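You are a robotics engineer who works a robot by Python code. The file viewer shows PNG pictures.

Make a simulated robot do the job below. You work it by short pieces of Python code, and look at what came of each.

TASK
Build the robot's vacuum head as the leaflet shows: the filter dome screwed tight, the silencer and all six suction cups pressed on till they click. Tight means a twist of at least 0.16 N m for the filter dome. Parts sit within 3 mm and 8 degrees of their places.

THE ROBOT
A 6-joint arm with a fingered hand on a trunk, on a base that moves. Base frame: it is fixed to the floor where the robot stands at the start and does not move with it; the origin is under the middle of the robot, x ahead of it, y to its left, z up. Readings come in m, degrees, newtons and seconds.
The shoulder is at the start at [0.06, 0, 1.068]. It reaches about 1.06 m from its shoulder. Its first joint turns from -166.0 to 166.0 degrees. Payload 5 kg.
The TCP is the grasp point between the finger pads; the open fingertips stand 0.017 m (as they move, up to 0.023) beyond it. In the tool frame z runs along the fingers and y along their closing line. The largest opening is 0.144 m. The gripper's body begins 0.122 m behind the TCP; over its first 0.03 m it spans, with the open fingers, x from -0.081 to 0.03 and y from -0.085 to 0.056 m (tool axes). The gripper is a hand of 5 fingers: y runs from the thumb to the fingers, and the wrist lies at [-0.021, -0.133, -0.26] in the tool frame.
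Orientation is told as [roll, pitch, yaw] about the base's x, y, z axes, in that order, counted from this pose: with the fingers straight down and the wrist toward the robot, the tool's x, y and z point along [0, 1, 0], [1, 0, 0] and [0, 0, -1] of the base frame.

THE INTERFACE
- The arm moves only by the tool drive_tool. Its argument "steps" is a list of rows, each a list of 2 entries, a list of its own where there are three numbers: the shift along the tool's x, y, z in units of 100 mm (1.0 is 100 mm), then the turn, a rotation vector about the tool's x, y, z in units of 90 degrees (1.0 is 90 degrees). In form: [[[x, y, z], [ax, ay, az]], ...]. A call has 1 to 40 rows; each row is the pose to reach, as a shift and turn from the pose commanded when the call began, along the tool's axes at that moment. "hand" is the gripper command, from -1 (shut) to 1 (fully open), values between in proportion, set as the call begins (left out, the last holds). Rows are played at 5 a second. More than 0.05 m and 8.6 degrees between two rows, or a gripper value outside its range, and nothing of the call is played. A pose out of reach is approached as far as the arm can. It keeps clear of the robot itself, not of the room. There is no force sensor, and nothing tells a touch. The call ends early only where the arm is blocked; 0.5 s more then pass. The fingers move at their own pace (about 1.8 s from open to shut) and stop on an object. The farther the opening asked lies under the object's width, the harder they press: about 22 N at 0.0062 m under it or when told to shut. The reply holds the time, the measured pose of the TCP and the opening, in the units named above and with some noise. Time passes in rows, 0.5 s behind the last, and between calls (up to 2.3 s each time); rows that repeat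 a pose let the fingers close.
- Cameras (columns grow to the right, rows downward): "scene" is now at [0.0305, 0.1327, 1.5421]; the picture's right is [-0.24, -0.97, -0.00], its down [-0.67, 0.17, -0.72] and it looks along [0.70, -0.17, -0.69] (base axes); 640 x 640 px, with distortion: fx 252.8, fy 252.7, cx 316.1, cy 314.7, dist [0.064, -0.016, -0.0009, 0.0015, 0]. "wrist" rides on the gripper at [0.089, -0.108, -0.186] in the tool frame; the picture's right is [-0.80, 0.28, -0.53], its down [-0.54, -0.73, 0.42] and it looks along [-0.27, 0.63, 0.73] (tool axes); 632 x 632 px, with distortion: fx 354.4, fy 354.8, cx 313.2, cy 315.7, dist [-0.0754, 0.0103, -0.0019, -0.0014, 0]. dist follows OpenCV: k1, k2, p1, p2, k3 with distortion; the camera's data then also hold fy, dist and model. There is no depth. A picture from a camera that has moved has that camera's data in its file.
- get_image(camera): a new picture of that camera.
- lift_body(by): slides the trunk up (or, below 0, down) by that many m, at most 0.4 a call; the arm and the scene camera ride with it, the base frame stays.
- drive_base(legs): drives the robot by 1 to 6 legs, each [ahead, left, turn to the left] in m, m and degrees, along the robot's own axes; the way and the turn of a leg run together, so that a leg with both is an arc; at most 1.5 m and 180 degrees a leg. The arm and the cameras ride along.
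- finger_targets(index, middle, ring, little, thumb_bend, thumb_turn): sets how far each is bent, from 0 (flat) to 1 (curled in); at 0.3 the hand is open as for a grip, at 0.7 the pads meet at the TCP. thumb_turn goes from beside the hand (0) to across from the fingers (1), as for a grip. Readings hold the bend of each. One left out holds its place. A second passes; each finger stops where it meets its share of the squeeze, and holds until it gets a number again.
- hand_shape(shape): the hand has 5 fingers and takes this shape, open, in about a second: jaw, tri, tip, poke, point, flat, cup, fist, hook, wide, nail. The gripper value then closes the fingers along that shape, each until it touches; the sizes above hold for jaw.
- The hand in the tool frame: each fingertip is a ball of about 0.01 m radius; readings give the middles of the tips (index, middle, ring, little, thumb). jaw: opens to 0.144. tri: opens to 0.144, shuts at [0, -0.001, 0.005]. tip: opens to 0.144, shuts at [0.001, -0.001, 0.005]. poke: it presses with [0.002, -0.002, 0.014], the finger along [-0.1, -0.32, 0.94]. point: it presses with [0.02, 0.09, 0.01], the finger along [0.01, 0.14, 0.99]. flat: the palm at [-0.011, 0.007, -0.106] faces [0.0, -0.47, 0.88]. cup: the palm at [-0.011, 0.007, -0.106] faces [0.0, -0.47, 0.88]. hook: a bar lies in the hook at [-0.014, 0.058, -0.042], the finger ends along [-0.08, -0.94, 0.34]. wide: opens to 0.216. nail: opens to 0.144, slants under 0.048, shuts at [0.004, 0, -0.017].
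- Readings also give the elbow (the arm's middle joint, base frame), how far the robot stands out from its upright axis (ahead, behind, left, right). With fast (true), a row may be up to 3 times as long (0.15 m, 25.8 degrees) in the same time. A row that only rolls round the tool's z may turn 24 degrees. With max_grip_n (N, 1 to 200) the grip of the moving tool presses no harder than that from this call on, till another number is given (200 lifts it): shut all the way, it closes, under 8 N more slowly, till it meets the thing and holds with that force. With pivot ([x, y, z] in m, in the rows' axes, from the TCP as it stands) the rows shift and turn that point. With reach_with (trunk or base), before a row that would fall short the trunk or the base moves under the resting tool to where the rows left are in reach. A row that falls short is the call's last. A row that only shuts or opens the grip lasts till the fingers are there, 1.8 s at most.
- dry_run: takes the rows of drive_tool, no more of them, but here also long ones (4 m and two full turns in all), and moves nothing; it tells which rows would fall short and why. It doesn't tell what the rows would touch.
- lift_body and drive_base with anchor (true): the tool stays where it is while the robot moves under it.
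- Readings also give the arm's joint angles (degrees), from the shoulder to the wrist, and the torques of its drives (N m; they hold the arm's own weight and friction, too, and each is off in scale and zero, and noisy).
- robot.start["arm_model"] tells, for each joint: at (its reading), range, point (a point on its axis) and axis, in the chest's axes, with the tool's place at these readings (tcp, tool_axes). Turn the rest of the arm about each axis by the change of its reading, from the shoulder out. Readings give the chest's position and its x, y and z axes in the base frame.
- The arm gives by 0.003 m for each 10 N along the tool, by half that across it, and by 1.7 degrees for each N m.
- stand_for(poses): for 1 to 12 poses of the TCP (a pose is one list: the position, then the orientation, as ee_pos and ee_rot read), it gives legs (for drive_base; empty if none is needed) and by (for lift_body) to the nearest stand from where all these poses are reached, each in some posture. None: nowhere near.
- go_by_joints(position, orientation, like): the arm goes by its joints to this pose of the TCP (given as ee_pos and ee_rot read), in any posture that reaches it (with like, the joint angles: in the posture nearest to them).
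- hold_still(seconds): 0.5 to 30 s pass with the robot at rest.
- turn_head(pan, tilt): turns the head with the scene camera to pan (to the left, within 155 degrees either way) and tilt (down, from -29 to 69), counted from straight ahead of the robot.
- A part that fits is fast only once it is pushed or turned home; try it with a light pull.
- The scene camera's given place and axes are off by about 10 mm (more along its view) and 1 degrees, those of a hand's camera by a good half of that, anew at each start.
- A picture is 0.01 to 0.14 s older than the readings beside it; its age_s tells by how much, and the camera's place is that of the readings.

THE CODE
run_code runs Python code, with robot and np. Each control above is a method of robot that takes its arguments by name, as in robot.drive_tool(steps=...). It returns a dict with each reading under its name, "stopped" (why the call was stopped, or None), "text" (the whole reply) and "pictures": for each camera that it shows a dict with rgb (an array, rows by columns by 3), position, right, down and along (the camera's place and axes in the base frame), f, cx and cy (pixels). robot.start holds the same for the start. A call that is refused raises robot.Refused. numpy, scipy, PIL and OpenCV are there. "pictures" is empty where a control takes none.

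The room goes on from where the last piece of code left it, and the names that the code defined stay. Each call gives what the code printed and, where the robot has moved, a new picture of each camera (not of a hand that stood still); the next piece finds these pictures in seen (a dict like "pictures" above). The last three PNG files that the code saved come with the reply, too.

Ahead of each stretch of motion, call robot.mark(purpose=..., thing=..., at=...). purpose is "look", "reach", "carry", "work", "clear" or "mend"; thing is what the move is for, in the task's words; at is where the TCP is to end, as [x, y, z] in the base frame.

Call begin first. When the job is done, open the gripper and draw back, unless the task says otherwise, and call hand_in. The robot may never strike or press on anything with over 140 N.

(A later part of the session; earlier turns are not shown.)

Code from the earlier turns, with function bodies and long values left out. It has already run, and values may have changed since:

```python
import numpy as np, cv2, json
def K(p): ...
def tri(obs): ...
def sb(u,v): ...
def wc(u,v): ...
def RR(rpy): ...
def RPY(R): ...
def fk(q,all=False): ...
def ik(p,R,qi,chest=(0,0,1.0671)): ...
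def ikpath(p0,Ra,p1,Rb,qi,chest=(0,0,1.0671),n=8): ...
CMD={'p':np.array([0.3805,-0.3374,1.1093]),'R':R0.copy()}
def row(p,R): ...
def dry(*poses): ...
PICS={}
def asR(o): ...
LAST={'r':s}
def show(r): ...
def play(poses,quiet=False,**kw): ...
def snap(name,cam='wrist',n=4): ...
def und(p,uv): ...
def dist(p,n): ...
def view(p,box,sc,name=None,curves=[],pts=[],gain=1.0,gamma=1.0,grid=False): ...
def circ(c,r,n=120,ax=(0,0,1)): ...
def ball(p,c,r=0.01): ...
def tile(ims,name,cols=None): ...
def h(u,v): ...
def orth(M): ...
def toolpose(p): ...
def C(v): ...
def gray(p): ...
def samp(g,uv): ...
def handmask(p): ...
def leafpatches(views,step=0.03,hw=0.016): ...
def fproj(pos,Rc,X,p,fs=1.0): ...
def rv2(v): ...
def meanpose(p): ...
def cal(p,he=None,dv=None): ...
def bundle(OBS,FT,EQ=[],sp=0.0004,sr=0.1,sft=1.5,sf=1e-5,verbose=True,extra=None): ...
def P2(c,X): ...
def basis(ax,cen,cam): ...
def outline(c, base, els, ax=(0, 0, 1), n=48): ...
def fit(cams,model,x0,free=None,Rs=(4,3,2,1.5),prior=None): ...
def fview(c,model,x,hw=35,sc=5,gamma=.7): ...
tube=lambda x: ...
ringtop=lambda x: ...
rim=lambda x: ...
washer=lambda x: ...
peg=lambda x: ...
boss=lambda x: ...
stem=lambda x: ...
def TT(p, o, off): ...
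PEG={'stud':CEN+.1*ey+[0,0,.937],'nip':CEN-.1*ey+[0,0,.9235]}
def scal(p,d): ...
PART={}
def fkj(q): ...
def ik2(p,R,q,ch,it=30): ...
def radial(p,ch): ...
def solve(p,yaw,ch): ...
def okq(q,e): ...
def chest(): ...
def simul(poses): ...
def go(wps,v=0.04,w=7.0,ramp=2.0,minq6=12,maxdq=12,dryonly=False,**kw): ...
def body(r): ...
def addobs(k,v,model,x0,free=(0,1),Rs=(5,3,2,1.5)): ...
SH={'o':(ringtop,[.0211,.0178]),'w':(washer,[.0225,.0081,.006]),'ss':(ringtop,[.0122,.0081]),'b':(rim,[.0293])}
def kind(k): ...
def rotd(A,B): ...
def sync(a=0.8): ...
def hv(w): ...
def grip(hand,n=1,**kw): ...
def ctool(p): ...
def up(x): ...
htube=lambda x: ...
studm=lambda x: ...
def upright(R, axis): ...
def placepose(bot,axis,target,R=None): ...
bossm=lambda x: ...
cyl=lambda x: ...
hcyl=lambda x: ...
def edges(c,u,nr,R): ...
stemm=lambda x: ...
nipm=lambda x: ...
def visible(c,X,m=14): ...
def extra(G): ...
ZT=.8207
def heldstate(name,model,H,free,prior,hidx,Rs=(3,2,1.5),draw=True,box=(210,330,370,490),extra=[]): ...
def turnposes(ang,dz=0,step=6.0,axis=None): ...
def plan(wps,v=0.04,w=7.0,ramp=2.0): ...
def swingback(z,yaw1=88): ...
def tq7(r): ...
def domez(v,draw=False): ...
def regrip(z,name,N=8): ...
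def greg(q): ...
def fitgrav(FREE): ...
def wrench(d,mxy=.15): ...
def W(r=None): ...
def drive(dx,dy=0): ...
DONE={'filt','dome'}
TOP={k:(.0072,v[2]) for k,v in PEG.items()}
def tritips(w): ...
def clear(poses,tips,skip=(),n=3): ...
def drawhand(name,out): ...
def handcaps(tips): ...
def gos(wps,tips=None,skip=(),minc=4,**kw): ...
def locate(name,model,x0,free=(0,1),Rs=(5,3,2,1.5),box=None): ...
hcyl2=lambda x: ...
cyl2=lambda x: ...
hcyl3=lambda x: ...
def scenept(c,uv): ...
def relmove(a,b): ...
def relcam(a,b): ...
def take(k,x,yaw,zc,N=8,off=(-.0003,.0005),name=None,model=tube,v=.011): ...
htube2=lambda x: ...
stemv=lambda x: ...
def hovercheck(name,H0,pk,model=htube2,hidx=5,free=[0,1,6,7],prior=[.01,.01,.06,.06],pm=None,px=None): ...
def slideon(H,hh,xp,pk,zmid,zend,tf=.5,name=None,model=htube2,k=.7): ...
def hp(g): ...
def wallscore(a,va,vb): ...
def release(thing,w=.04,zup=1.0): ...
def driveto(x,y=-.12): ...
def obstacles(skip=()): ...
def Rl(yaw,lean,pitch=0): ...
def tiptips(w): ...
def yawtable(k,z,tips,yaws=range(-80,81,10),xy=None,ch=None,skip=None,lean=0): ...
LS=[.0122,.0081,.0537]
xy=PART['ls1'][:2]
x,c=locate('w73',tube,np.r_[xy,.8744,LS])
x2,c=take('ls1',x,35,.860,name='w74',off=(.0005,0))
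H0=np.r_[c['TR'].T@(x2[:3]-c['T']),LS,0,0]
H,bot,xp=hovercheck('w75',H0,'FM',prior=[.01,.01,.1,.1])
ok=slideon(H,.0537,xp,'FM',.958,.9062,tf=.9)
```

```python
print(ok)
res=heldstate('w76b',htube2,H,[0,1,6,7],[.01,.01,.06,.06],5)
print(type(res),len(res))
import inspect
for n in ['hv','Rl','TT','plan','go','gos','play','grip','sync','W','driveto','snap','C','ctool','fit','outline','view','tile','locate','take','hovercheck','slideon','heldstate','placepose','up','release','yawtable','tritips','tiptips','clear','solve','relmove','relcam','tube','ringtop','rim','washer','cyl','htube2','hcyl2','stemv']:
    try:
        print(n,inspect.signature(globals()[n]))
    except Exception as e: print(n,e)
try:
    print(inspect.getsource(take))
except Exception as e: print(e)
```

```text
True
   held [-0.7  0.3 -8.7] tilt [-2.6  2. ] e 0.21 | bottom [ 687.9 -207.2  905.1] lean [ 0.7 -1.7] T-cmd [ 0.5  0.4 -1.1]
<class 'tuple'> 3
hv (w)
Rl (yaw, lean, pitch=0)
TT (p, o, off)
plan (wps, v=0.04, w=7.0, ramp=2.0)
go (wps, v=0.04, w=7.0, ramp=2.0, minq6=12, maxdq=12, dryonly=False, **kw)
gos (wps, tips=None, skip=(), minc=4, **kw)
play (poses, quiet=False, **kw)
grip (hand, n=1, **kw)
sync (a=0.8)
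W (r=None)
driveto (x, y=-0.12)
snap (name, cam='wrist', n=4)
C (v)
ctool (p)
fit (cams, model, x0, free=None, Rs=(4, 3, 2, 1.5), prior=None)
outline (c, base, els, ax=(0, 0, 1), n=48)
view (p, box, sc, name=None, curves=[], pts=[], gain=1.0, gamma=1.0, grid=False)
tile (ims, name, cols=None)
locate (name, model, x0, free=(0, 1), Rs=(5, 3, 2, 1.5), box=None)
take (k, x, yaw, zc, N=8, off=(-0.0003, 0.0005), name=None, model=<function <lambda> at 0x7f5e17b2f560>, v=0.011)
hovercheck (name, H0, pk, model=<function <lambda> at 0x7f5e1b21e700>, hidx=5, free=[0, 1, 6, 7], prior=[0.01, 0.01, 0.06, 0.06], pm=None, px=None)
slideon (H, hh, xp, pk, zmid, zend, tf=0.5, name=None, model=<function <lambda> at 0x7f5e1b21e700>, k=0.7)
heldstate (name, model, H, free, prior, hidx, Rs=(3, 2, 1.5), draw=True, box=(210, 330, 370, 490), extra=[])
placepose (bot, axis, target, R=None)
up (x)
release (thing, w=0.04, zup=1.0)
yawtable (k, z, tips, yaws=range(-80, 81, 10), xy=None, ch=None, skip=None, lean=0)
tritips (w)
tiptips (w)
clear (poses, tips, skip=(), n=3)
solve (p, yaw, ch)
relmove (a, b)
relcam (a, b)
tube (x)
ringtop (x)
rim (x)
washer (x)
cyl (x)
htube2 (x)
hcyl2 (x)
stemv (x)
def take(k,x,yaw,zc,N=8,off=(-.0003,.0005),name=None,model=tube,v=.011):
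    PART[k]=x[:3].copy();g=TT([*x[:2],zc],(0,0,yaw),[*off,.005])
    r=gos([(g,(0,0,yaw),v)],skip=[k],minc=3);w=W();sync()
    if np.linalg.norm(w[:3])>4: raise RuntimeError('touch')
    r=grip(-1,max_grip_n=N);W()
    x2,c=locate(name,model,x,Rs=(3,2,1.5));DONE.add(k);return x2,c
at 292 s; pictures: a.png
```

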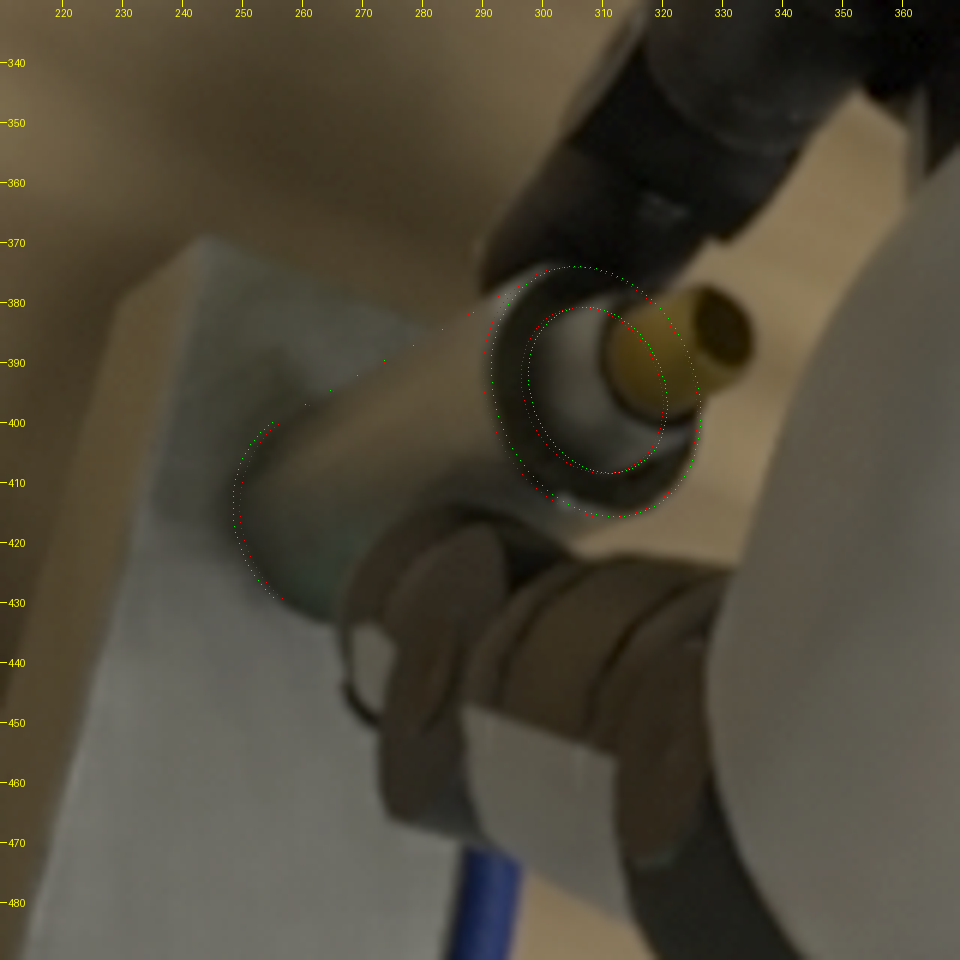

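```python
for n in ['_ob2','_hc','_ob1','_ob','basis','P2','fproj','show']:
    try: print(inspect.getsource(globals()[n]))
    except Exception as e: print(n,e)
for k in PICS:
    p=PICS[k]
    if k[0]=='w': print(k,p['ee'].round(2),np.round(RPY(p['eR'])),end='; ')
s=snap('s77',cam='scene',n=6)
view(s,(140,180,400,400),4,'a.png',gamma=.8)
```

```text
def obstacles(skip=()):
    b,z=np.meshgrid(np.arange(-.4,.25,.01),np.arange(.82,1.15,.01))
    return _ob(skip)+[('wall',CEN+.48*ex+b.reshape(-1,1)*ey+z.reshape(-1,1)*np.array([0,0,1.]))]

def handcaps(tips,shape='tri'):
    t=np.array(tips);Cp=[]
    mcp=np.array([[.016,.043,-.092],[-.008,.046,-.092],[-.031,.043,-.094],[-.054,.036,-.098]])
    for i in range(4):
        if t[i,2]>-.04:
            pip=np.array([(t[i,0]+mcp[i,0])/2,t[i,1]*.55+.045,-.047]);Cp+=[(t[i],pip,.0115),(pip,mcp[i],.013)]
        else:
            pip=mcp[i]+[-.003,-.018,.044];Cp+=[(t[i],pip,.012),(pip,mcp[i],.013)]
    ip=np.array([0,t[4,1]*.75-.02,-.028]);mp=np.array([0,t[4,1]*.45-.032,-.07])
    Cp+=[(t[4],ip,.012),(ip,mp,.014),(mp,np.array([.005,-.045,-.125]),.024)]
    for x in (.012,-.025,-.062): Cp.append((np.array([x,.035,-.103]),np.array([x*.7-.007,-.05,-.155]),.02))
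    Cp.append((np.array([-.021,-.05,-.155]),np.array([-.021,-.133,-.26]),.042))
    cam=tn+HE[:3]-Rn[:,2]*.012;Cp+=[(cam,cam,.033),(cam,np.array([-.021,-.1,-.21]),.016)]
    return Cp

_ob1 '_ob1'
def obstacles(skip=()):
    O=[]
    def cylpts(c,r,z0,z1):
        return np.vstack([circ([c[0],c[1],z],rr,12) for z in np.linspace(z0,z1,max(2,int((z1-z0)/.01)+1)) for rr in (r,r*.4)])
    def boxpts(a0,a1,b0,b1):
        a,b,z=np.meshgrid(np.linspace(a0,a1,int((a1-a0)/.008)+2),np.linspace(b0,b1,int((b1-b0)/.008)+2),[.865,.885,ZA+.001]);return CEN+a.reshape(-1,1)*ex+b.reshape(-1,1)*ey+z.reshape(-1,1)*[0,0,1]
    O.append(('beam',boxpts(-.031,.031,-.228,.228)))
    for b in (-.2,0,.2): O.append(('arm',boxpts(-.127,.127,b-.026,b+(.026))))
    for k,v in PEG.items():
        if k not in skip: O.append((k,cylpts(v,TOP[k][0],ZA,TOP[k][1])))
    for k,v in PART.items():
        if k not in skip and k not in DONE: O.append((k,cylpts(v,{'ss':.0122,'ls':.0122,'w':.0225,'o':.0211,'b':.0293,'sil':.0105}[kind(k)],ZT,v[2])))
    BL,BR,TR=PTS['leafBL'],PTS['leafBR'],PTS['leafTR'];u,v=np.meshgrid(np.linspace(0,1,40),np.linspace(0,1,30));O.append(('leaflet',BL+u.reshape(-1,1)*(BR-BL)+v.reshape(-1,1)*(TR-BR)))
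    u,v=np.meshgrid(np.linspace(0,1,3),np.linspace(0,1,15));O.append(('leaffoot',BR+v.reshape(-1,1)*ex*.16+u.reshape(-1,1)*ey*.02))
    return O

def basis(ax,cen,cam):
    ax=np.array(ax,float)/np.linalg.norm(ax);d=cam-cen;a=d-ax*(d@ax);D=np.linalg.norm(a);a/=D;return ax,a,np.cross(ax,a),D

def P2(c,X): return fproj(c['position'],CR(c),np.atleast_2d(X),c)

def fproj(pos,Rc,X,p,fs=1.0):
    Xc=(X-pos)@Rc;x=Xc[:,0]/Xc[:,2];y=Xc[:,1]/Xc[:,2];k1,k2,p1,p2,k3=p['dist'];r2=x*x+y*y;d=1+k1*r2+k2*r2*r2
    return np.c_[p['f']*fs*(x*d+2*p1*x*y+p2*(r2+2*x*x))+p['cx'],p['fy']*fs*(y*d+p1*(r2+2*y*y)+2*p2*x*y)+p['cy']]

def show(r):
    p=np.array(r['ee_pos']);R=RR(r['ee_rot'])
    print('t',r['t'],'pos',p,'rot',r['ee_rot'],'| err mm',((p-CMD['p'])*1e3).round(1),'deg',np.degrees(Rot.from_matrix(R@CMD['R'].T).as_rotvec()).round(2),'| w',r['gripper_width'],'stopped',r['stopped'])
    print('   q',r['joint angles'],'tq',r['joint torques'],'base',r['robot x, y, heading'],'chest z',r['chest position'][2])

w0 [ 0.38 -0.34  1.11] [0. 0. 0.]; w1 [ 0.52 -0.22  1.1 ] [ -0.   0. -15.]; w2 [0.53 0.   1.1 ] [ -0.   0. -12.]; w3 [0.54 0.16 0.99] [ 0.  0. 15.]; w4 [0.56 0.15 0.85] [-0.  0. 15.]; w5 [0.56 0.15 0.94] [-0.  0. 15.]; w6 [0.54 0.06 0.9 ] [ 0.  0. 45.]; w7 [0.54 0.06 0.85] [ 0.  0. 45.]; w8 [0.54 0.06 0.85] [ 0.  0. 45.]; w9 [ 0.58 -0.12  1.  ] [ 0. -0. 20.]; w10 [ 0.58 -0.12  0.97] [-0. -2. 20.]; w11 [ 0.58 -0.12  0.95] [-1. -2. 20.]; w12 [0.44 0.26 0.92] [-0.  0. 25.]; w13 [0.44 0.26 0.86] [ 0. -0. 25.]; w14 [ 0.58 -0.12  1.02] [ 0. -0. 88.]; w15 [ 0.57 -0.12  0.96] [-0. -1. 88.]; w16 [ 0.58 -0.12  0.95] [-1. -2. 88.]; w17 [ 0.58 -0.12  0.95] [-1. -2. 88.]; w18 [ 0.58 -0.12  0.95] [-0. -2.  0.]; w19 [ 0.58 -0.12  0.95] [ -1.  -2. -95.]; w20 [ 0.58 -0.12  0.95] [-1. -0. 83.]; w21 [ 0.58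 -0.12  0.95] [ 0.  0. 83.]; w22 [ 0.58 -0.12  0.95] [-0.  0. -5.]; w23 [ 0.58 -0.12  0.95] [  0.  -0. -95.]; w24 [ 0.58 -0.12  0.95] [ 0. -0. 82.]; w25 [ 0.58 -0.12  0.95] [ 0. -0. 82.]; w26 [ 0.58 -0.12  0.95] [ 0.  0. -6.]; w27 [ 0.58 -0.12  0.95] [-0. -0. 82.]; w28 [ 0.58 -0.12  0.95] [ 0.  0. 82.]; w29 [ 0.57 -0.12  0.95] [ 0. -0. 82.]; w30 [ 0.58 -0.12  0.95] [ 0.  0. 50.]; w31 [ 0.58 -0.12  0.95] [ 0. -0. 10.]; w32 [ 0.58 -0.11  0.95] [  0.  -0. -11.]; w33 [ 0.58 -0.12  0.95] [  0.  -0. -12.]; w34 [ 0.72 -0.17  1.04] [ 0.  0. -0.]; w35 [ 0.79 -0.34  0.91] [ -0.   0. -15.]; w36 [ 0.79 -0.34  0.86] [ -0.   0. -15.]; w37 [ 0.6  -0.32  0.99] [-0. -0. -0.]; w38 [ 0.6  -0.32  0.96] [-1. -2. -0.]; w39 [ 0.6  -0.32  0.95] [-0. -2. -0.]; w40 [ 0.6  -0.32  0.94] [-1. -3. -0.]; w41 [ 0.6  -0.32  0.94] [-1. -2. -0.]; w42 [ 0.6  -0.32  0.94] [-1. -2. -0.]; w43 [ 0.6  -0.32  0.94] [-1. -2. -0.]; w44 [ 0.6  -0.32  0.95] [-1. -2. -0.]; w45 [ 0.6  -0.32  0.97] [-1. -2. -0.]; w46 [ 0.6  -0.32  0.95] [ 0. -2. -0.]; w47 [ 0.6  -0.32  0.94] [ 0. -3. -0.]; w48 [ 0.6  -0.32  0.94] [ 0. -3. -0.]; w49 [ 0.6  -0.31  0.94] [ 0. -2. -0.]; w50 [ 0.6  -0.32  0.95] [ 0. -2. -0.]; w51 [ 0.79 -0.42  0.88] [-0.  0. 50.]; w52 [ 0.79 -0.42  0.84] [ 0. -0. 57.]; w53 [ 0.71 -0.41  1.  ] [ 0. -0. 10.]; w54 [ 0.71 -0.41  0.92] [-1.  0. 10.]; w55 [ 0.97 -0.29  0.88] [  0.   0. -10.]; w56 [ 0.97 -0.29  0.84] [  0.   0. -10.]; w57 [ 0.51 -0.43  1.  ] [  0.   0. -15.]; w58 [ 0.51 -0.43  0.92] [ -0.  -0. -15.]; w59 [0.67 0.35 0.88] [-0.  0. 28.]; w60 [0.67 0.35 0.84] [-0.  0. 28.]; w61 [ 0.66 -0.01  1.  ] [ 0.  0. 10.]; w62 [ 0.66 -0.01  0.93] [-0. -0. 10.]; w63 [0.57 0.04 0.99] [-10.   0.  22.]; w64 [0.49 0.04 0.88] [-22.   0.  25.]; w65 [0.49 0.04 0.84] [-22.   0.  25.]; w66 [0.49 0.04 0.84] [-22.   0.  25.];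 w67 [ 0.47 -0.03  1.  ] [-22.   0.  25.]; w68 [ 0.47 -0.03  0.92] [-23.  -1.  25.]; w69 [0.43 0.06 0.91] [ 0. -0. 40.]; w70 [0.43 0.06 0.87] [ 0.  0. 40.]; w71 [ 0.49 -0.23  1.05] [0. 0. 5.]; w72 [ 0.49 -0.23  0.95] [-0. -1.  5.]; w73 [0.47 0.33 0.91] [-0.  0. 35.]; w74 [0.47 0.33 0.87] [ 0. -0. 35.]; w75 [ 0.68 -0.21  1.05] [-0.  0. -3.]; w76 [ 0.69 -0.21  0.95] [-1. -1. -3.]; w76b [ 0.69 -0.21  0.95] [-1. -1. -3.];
at 292 s; pictures: a.png
```

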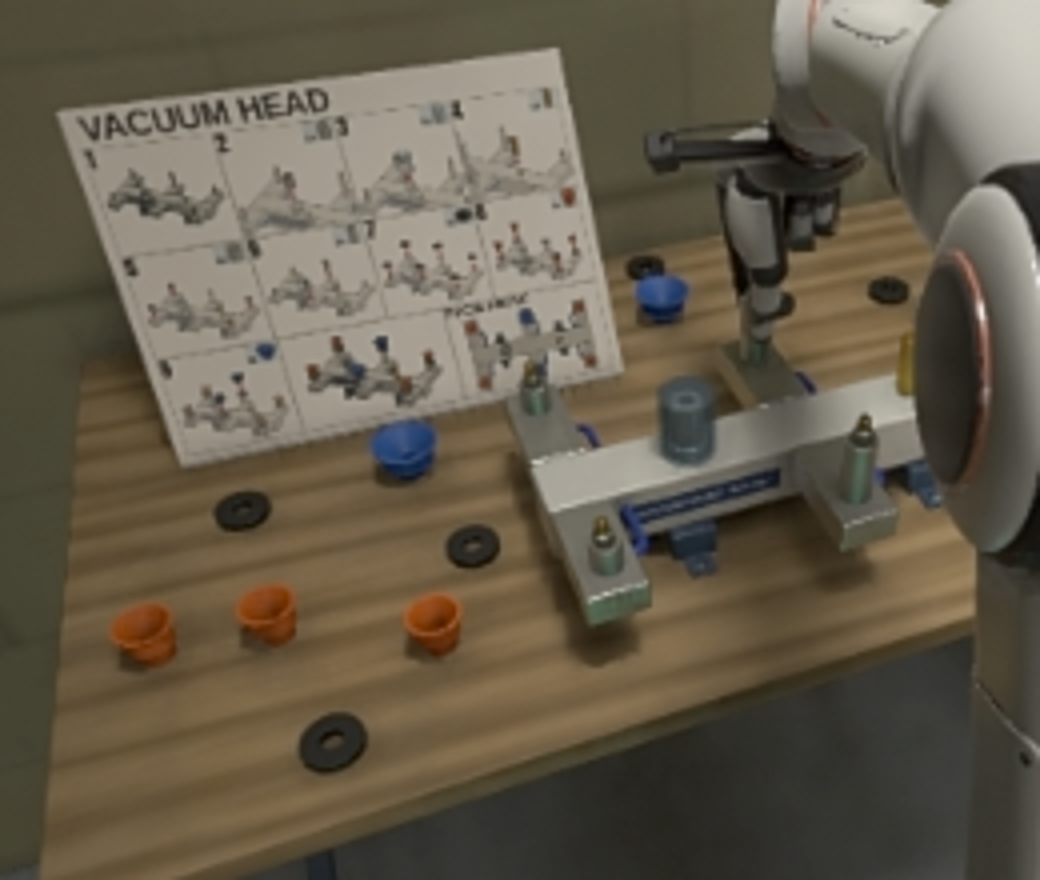

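```python
TOP['FM']=(.0122,.98)
print(clear([(CMD['p'],CMD['R'])],tiptips(.144),skip=['FM']))
robot.mark(purpose='clear',thing='long spacer',at=[*CMD['p'][:2],1.02])
r=robot.hand_shape(shape='nail');LAST['r']=r;print(r['fingertips'],r['gripper_width'],r['bend'],r['stopped']);sync()
def nailtips(w): return [[.004,w/2+.0105,-.015],[-.012,-.004,-.084],[-.035,-.008,-.093],[-.052,-.008,-.099],[.004,-w/2-.011,-.015]]
for k in ['w4','w5','w6']:
    for ln in (0,15,25): yawtable(k,ZT+.009-.015,nailtips(.055),lean=ln)
```

```text
[('arm', 28, 8), ('beam', 28, 8), ('stud', 54, 8)]
[[0.0003, 0.079, 0.006], [-0.0115, -0.0062, -0.0686], [-0.0349, -0.0105, -0.081], [-0.0514, -0.0116, -0.0932], [-0.0001, -0.0791, 0.0045]] 0.1377 [0.31, 0.93, 0.96, 0.99, 0.32, 0.97] None
w4 0 -50:34leaflet.1 -40:27leaflet.1 -30:22leaflet.1 -20:19leaflet.1 -10:17leaflet.1 0:16leaflet.1 10:18leaflet.1 20:21leaflet.1 30:26leaflet.1 40:32leaflet.1 50:31leaflet.7 60:28leaflet.7 70:26leaflet.7 80:26leaflet.7
w4 15 -20:12leaflet.1 -10:12leaflet.1 0:13leaflet.1 10:17leaflet.1 20:22leaflet.1 30:28leaflet.1 40:36leaflet.1 50:44leaflet.0 60:46leaflet.7 70:45leaflet.7 80:45leaflet.7
w4 25 0:11leaflet.1 10:15leaflet.1 20:21leaflet.1 30:29leaflet.1 40:38leaflet.0 50:47leaflet.0 60:55leaflet.0 70:58leaflet.7 80:59leaflet.7
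w5 0 -80:-12arm.1 -70:-11arm.1 -60:-9arm.1 -50:-12arm.7 -40:-12beam.7 -30:-13beam.7 -20:-13beam.7 -10:-12arm.7 0:-12arm.7 10:-9arm.7 20:-6arm.13 30:-3arm.6 40:1arm.6 50:1beam.10 60:-5beam.10 70:-9beam.10 80:-12beam.10
w5 15 -80:-11arm.1 -70:-10arm.1 -60:-5arm.1 -50:3arm.1 -40:3arm.7 -30:2beam.7 -20:1arm.7 -10:2arm.7 0:3arm.7 10:6arm.7 20:10arm.7 30:16arm.7 40:22arm.7 50:14beam.10 60:6beam.10 70:-1beam.10 80:-7beam.10
w5 25 -80:-12arm.1 -70:-10arm.1 -60:-2arm.1 -50:7arm.1 -40:13beam.7 -30:12arm.7 -20:12arm.7 -10:13b1.1 0:11o3.10 10:10o3.10 20:10o3.10 30:14o3.10 70:4beam.10 80:-4beam.10
w6 0 -80:22o3.1 -70:14o3.1 -60:10o3.1 -50:10o3.1 -40:15o3.1 -30:24o3.1 -20:34o3.1 -10:34o2.1 0:27o2.1 10:22o3.7 20:19o3.7 40:22o3.7 50:29o3.7 60:37o3.7 70:41o2.7 80:35o2.7
w6 15 -80:11o3.1 -70:6o3.1 -60:6o3.1 -50:13o3.1 -40:21o3.1 -30:32o3.1 -20:31o2.1 -10:24o2.1 0:22o2.1 10:24o2.1 20:29o2.1 30:38o3.7 40:41o3.7 70:54o2.7 80:52o2.7
w6 25 -80:5o3.1 -70:4o3.1 -60:7o3.1 -50:16o3.1 -40:26o3.1 -30:29o2.1 -20:24o2.1 -10:20o2.1 0:20o2.1 10:24o2.1 20:32o2.1 30:43o2.1 40:55o3.7 50:59o3.7 80:64o2.7
at 292 s; pictures: scene, wrist
```

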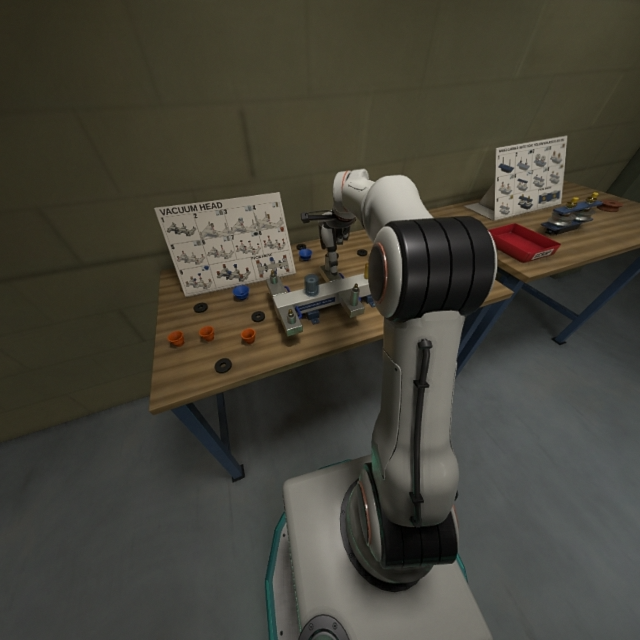

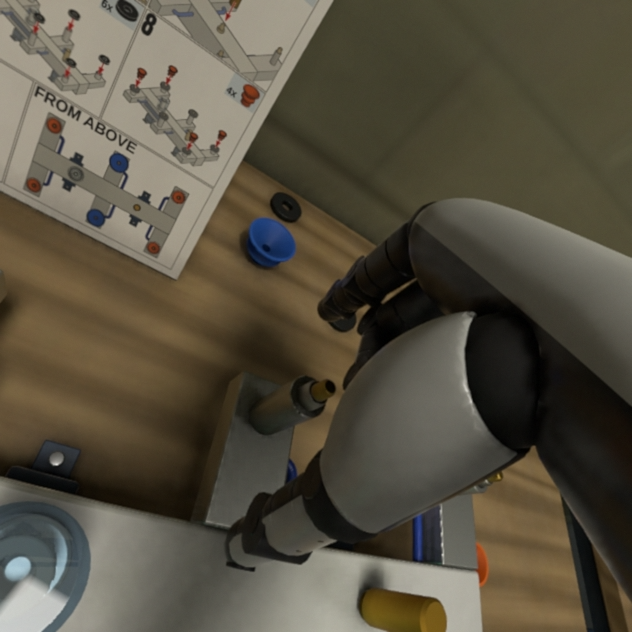

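```python
p=PART['w4'];print(p)
robot.mark(purpose='reach',thing='washer',at=[p[0],p[1],.82])
c0=CMD['p'].copy()
r=gos([(c0+[-.005,0,.075],None,.03),([.66,.12,1.02],(0,0,28),.048),([p[0]-.005,p[1]-.003,.915],(0,0,40),.04),([p[0],p[1],.868],(0,0,40),.018)],tips=tiptips(.06),skip=['w4'],hand=hv(.055))
print(r['fingertips'],r['bend']);sync()
x,c=locate('w78',washer,np.r_[p,SH['w'][1]])
```

```text
[0.6926 0.255  0.8275]
   clear [('FM', 17, 8), ('arm', 36, 8), ('beam', 45, 8)]
t 297.3 pos [0.6965 0.2557 0.8701] rot [-0.1, 0.0, 39.6] | err mm [3.9 0.7 2.1] deg [-0.08 -0.06 -0.4 ] | w 0.0554 stopped None
   q [-24.1, 40.1, 0.0, 64.5, 2.3, 46.8, -35.9] tq [0.91, -35.6, 1.78, -18.59, 0.8, -1.36, -0.07] base [-0.065, -0.1192, 0.0] chest z 0.9508
[[0.0004, 0.037, -0.0088], [-0.0133, -0.0053, -0.0672], [-0.0352, -0.0104, -0.0777], [-0.0515, -0.0124, -0.0882], [0.0008, -0.0387, -0.0116]] [0.61, 0.93, 0.95, 0.96, 0.48, 1.0]
   found [693.4 255.7 827.5] moved [0.8 0.7 0. ] e 0.14 tool [ 1.1 -1.9 42.2]
at 297 s; pictures: scene, wrist, a.png
```

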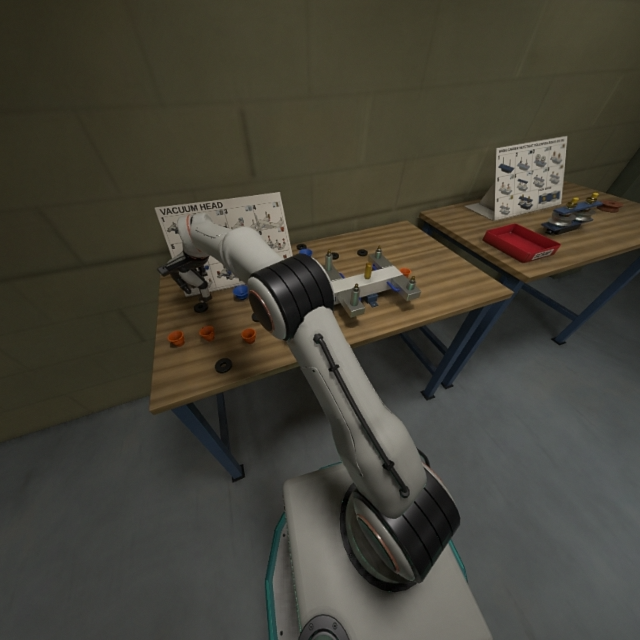

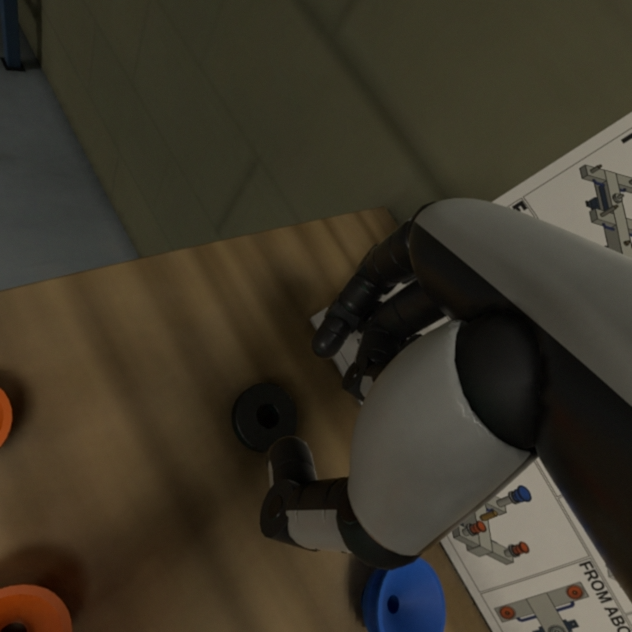

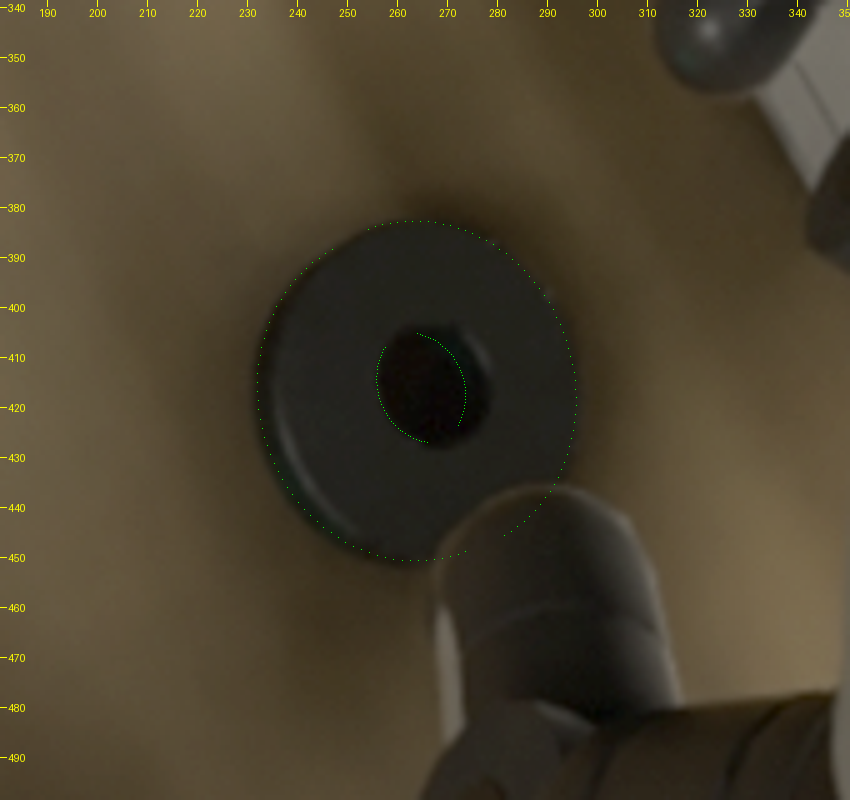

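```python
PART['w4']=x[:3].copy()
g=TT([*x[:2],.8265],(0,0,40),[.001,-.0009,0])
r=gos([(g,(0,0,40),.011)],skip=['w4'],hand=hv(.050));W();print(r['fingertips'],r['bend']);sync()
x,c=locate('w79',washer,x,Rs=(3,2,1.5))
print([ (c['T']+c['TR']@np.array(r['fingertips'][i])).round(4) for i in (0,4)])
```

```text
clear [('leaflet', 35, 0), ('b1', 77, 6), ('o2', 79, 10)]
t 298.9 pos [0.6946 0.2559 0.8282] rot [0.1, 0.1, 40.1] | err mm [-0.1  0.4  1.7] deg [0.01 0.14 0.1 ] | w 0.0497 stopped None
   q [-24.0, 41.9, 0.0, 67.6, 5.9, 41.6, -37.3] tq [0.79, -35.8, 1.25, -18.71, 0.79, -1.2, -0.01] base [-0.065, -0.1192, 0.0] chest z 0.9509
   F [-0.8 -0.5  0.9] M [0.01 0.04 0.06]
[[0.0018, 0.0347, -0.0148], [-0.0133, -0.0053, -0.0672], [-0.035, -0.0096, -0.0791], [-0.0519, -0.0119, -0.0879], [0.0015, -0.0355, -0.0157]] [0.65, 0.93, 0.95, 0.96, 0.47, 1.0]
   found [693.6 255.7 827.5] moved [0.2 0.  0. ] e 0.12 tool [ 0.4 -0.8  0.1]
[array([0.7199, 0.2796, 0.8423]), array([0.6663, 0.2342, 0.8433])]
at 299 s; pictures: scene, wrist, a.png
```

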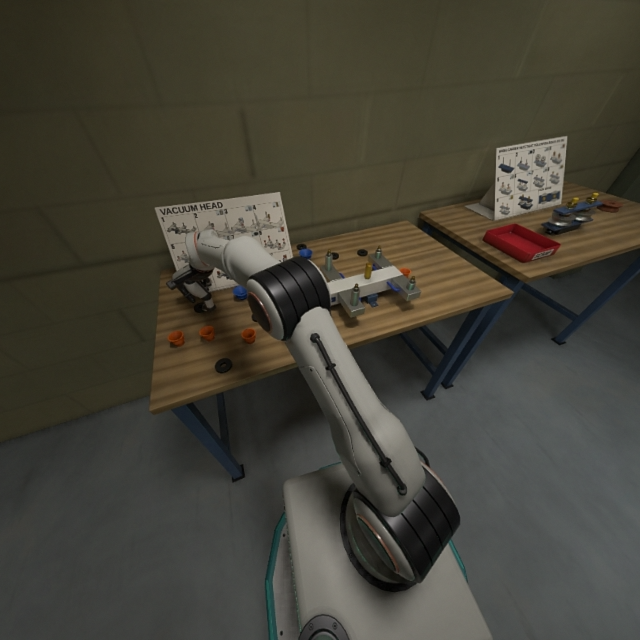

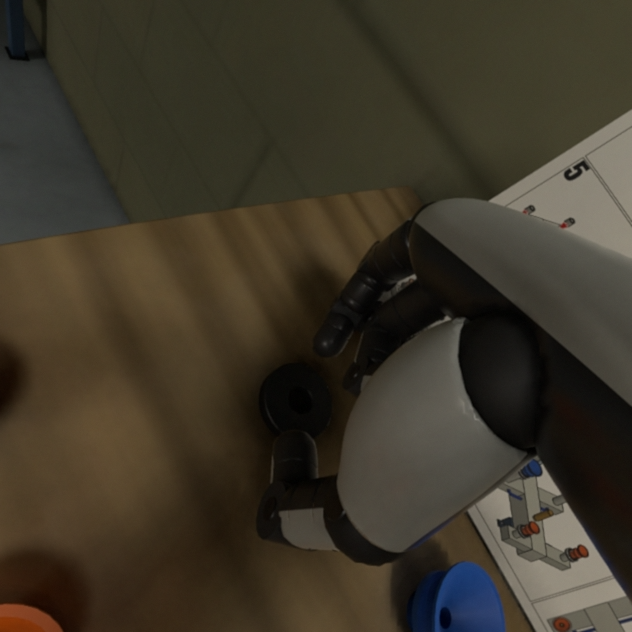

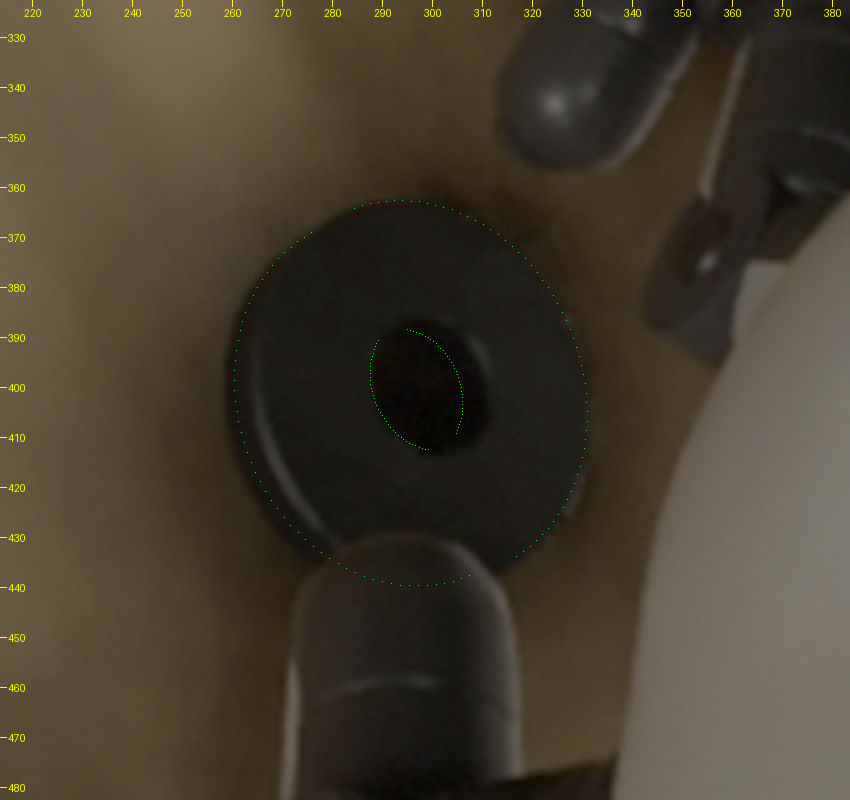

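```python
g=TT([*x[:2],0],(0,0,40),[.0017,-.0004,0]);g[2]=CMD['p'][2]-.0135
print(g-CMD['p'])
r=go([(g,(0,0,40),.005)],ramp=1.5);W();print(r['fingertips'],r['bend'])
x,c=locate('w80',washer,x,Rs=(3,2,1.5))
print([ (c['T']+c['TR']@np.array(r['fingertips'][i])).round(4) for i in (0,4)],CMD['p'])
```

```text
[ 0.0005 -0.0012 -0.0135]
t 300.3 pos [0.6947 0.2533 0.816 ] rot [0.0, -0.2, 40.2] | err mm [-0.3 -1.3  2.1] deg [ 0.13 -0.15  0.2 ] | w 0.0494 stopped None
   q [-23.8, 42.1, 0.0, 68.9, 7.4, 39.5, -38.1] tq [2.08, -32.9, 1.24, -15.25, 0.33, -1.11, -0.16] base [-0.065, -0.1192, 0.1] chest z 0.9509
   F [-0.5 -2.1 -3.8] M [ 0.08 -0.04  0.05]
[[0.0021, 0.0348, -0.0157], [-0.0133, -0.0053, -0.0672], [-0.035, -0.0096, -0.0791], [-0.0519, -0.0119, -0.0879], [0.0015, -0.0355, -0.0157]] [0.65, 0.93, 0.95, 0.96, 0.47, 1.0]
   found [694.6 255.  827.5] moved [ 1.  -0.7  0. ] e 0.17 tool [  2.    0.1 -11.3]
[array([0.7211, 0.2775, 0.832 ]), array([0.6677, 0.2317, 0.8317])] [0.695  0.2546 0.8139]
at 300 s; pictures: scene, wrist, a.png
```

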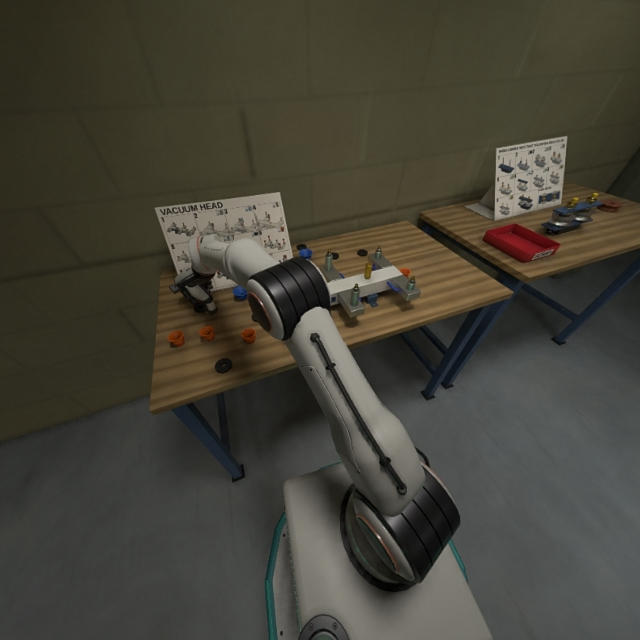

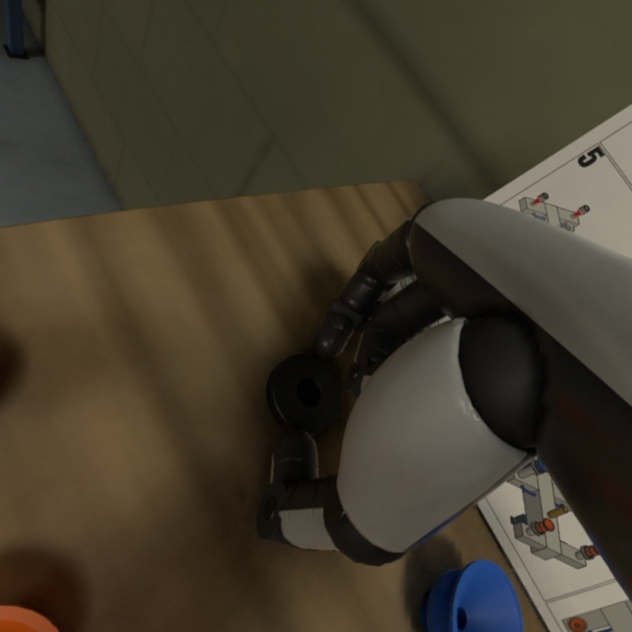

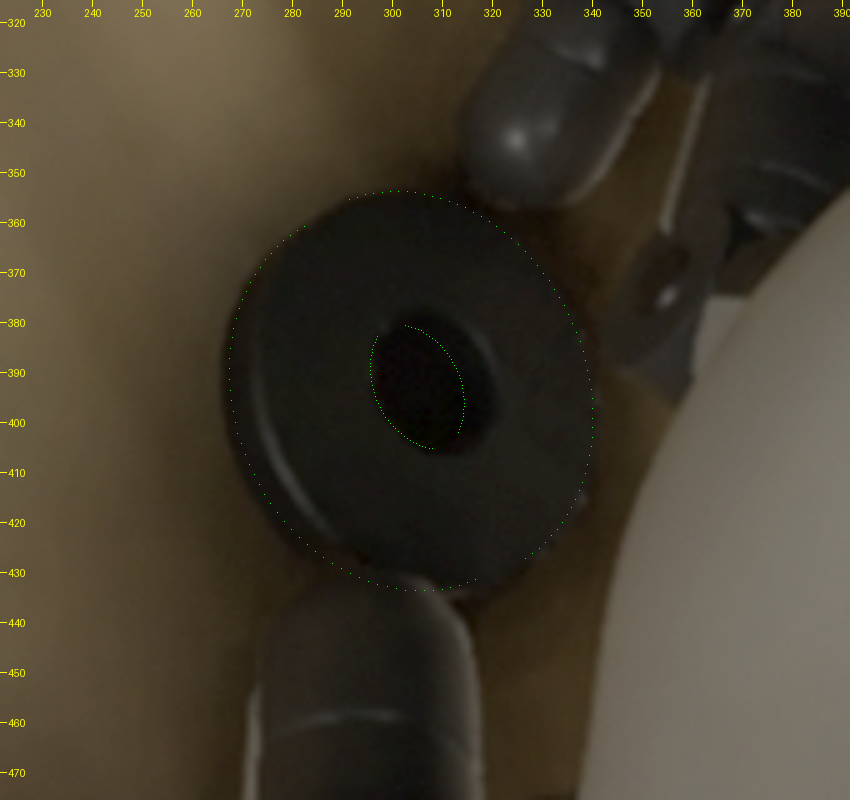

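```python
r=grip(-1,max_grip_n=5);W()
x,c=locate('w81',washer,x,Rs=(3,2,1.5))
robot.mark(purpose='carry',thing='washer',at=[*PEG['FL'][:2],.92])
r=go([(CMD['p']+[0,0,.035],None,.008)],ramp=1.5);W();print(r['fingertips'][0],r['fingertips'][4]);sync()
p=snap('w82',n=8)
view(p,(235,315,385,465),6,'a.png',gamma=.55,grid=True)
```

```text
t 301.0 pos [0.6957 0.2536 0.8141] rot [0.0, -0.2, 40.2] | err mm [ 0.7 -1.   0.2] deg [ 0.13 -0.15  0.2 ] | w 0.0415 stopped None
   q [-23.8, 42.2, 0.0, 69.0, 7.5, 39.5, -38.1] tq [0.51, -33.43, 1.42, -16.69, 0.41, -0.97, -0.1] base [-0.065, -0.1192, 0.0] chest z 0.9508
   tips [[0.002, 0.0309, -0.0166], [-0.0132, -0.0048, -0.0686], [0.0017, -0.0341, -0.017]]
   F [-1.2 -0.7 -2.3] M [-0.09 -0.02  0.06]
   found [693.7 255.8 827.5] moved [-0.9  0.8  0. ] e 0.17 tool [  2.6   0.1 -12.9]
t 302.5 pos [0.6951 0.254  0.8488] rot [0.1, 0.1, 40.1] | err mm [ 0.1 -0.6 -0.1] deg [0.01 0.14 0.1 ] | w 0.0385 stopped None
   q [-23.9, 40.8, 0.0, 66.4, 4.4, 44.2, -37.1] tq [0.82, -35.96, 1.99, -19.03, 0.63, -1.32, -0.02] base [-0.065, -0.1192, 0.0] chest z 0.9508
   F [-0.7 -0.7  1.1] M [-0.07  0.    0.01]
[0.0026, 0.0293, -0.0149] [0.0019, -0.0331, -0.017]
at 303 s; pictures: scene, wrist, a.png
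```

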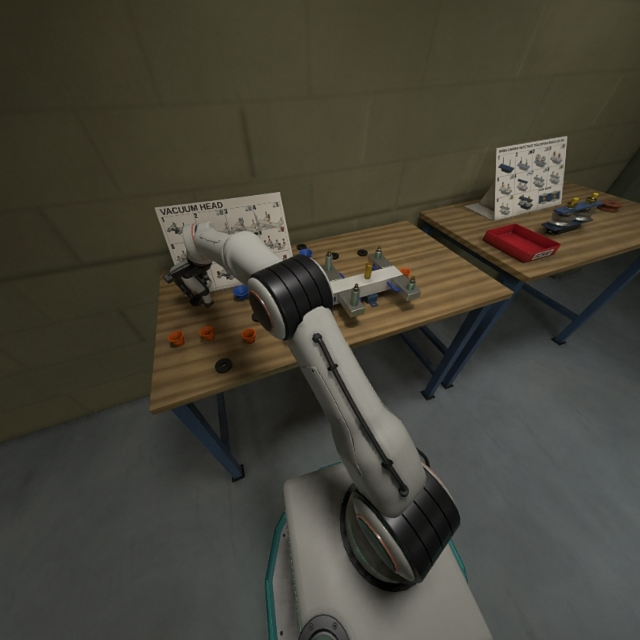

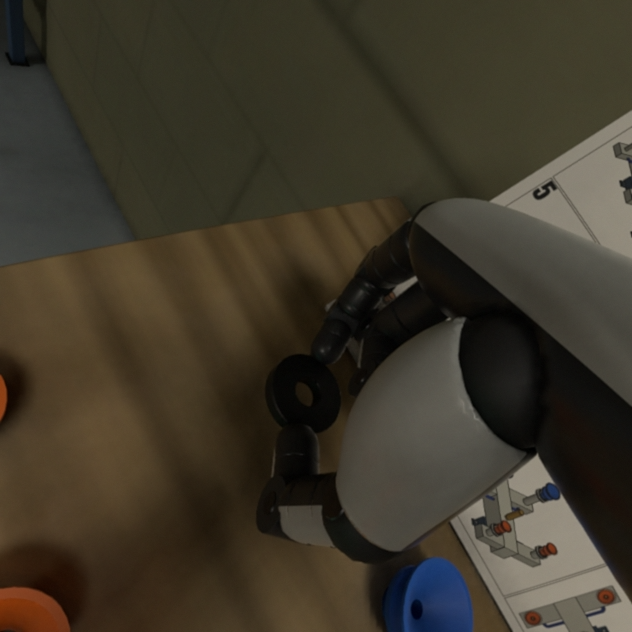

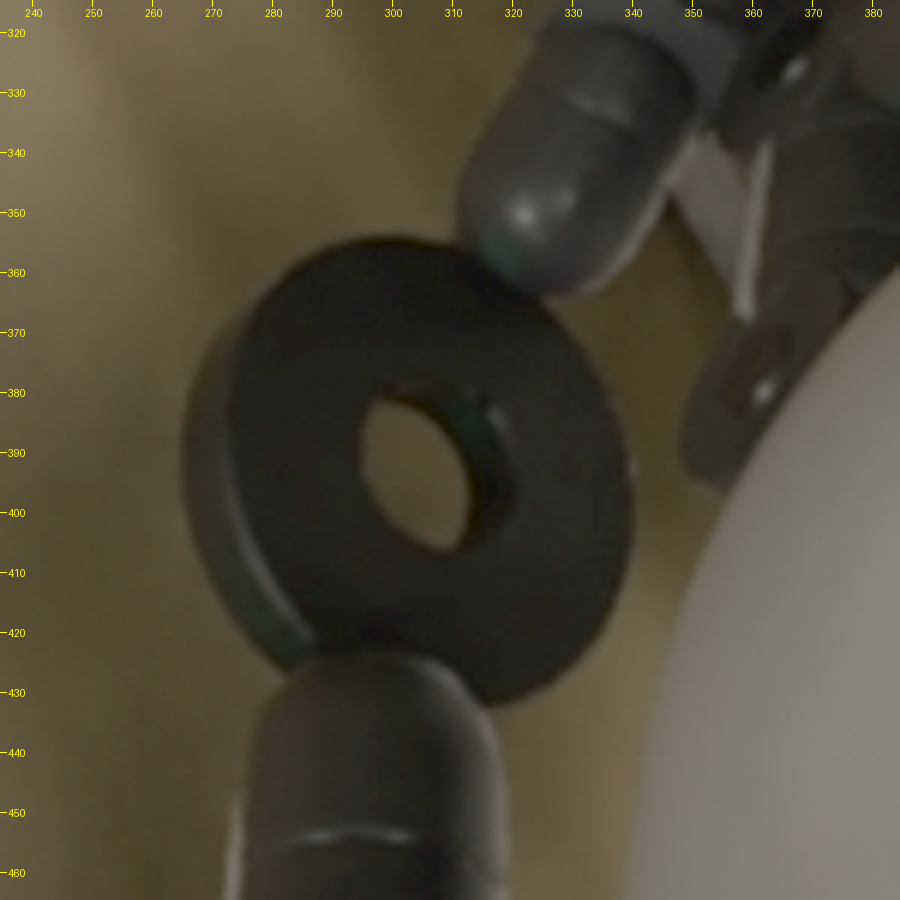

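```python
hw=lambda x:(x[:3],[('c',0,x[3],95,265),('c',-x[5],x[3],-85,85),('c',0,x[4],-65,65),('c',-x[5],x[4],115,245)],up(x))
ct=ctool(PICS['w82'])
wt=lambda x:(np.r_[x[:2],ZT+x[4]],[('c',0,x[2],95,265),('c',-x[4],x[2],-85,85),('c',0,x[3])])
for v in ['w78','w79','w80','w81']:
    xx,e=fit([C(v)],wt,[.6936,.2557,.0225,.0083,.007],Rs=(3,2,1.5));print(v,(xx*1e3).round(2),e)
H0=np.array([.002,-.001,-.012,.0225,.0083,.007,0,0])
for fr,pr in (([0,1,2,4,5,6,7],[.01,.01,.01,.003,.003,.2,.2]),([0,1,3,4,5,6,7],[.01,.01,.003,.003,.003,.2,.2])):
    H,e=fit([ct],hw,H0,free=fr,prior=pr,Rs=(4,3,2,1.5));print((H[:6]*1e3).round(2),np.degrees(H[-2:]).round(1),e)
view(ct,(235,315,385,465),6,'a.png',curves=[outline(ct,*hw(H),n=120)[0]],gamma=.55,grid=True)
```

```text
w78 [693.33 255.1   23.     8.2    7.17] 0.1710269454943981
w79 [692.76 255.27  22.89   7.9    7.55] 0.1434272993845002
w80 [694.25 254.34  23.14   8.08   7.29] 0.164885673663728
w81 [693.12 255.34  22.95   7.99   7.51] 0.17597355878538445
[  3.62  -1.94 -14.28  22.5    8.08   7.35] [0.4 1.5] 0.11559402381642694
[  2.62  -0.69 -12.    22.83   8.17   7.35] [0.4 1.7] 0.1347479338095289
at 303 s; pictures: a.png
```

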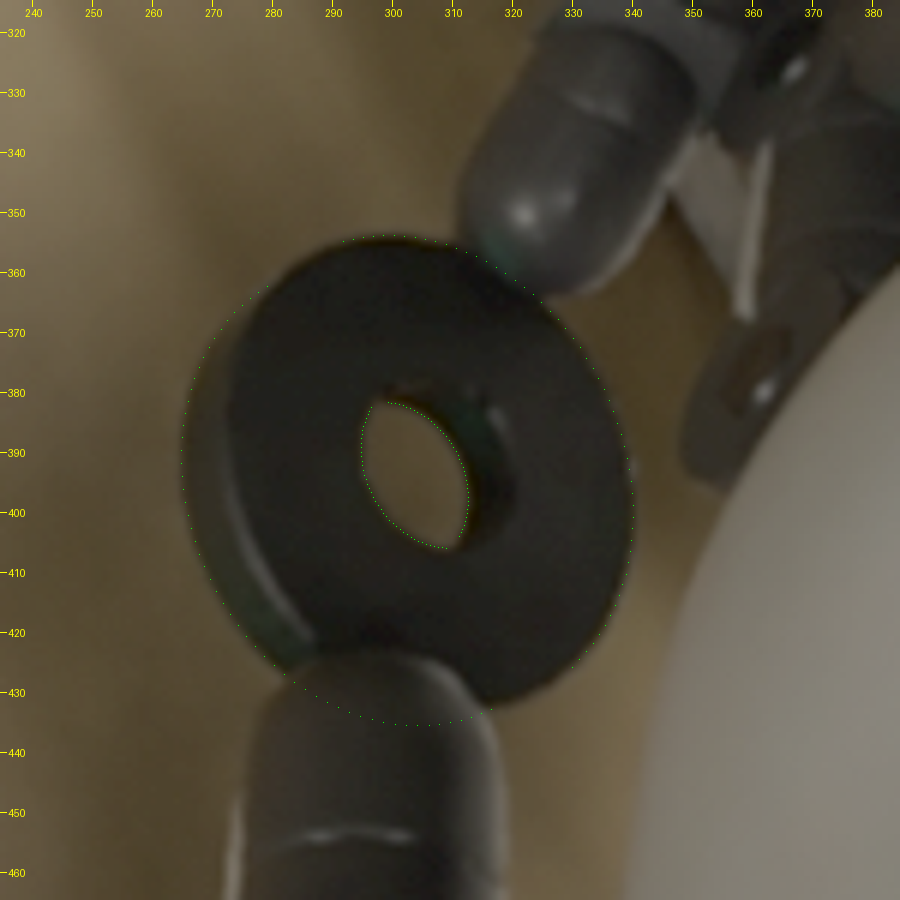

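```python
SH['w']=(washer,[.0229,.0081,.0074])
for k in ['w1','w2','w3','w5','w6']: PART[k][2]=ZT+.0074
H=np.array([.0027,-.0008,-.0123,.0228,.0081,.0074,.007,.028]);DONE.add('w4')
bot=H[:3]-up(H)*.0074
pp,R=placepose(bot,up(H),PEG['FL']+[0,0,.055],RR((0,0,15)))
c0=CMD['p'].copy()
r=gos([(c0+[-.01,-.01,.07],None,.03),([.665,.10,1.01],(0,0,25),.045),(pp+[0,0,.008],R,.03),(pp,R,.01)],skip=['FL']);sync();print(r['fingertips'][0],r['fingertips'][4])
p=snap('w83',n=8);c=C('w83');ct=ctool(p)
H,e=fit([ct],hw,H,free=[0,1,2,6,7],prior=[.005,.005,.001,.1,.1],Rs=(4,3,2,1.5));print((H[:3]*1e3).round(2),np.degrees(H[-2:]).round(1),e)
stip=lambda x:(x[:3],[('c',-.0005,.0048,100,260),('s',-.001,-.011,.005),('s',-.012,-.021,.007)])
view(c,(205,335,355,485),6,'a.png',curves=[outline(ct,*hw(H),n=120)[0],(outline(c,*stip(PEG['FL']),n=60)[0],'red'),(outline(c,*tube(np.r_[PEG['FL'][:2],.9287,.0122,.0081,.0235]),n=60)[0],'blue')],gamma=.65,grid=True)
```

```text
clear [('leaflet', 55, 1), ('b1', 87, 9), ('o2', 87, 9)]
t 305.4 pos [ 0.6671 -0.0137  0.999 ] rot [0.5, -1.8, 15.1] | err mm [ 0.4 -2.1 -0.6] deg [ 0.15 -0.16  0.11] | w 0.0388 stopped None
   q [-4.8, 14.7, 0.0, 84.6, -2.9, 49.9, -28.4] tq [-0.11, -27.71, 0.73, -18.86, 0.58, -1.53, 0.02] base [-0.065, -0.1192, 0.0] chest z 0.9505
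[0.0024, 0.0291, -0.0166] [0.0019, -0.0331, -0.017]
[ 1.75  0.12 -9.97] [ 1.7 -1.2] 0.1909087406676379
at 305 s; pictures: scene, wrist, a.png
```

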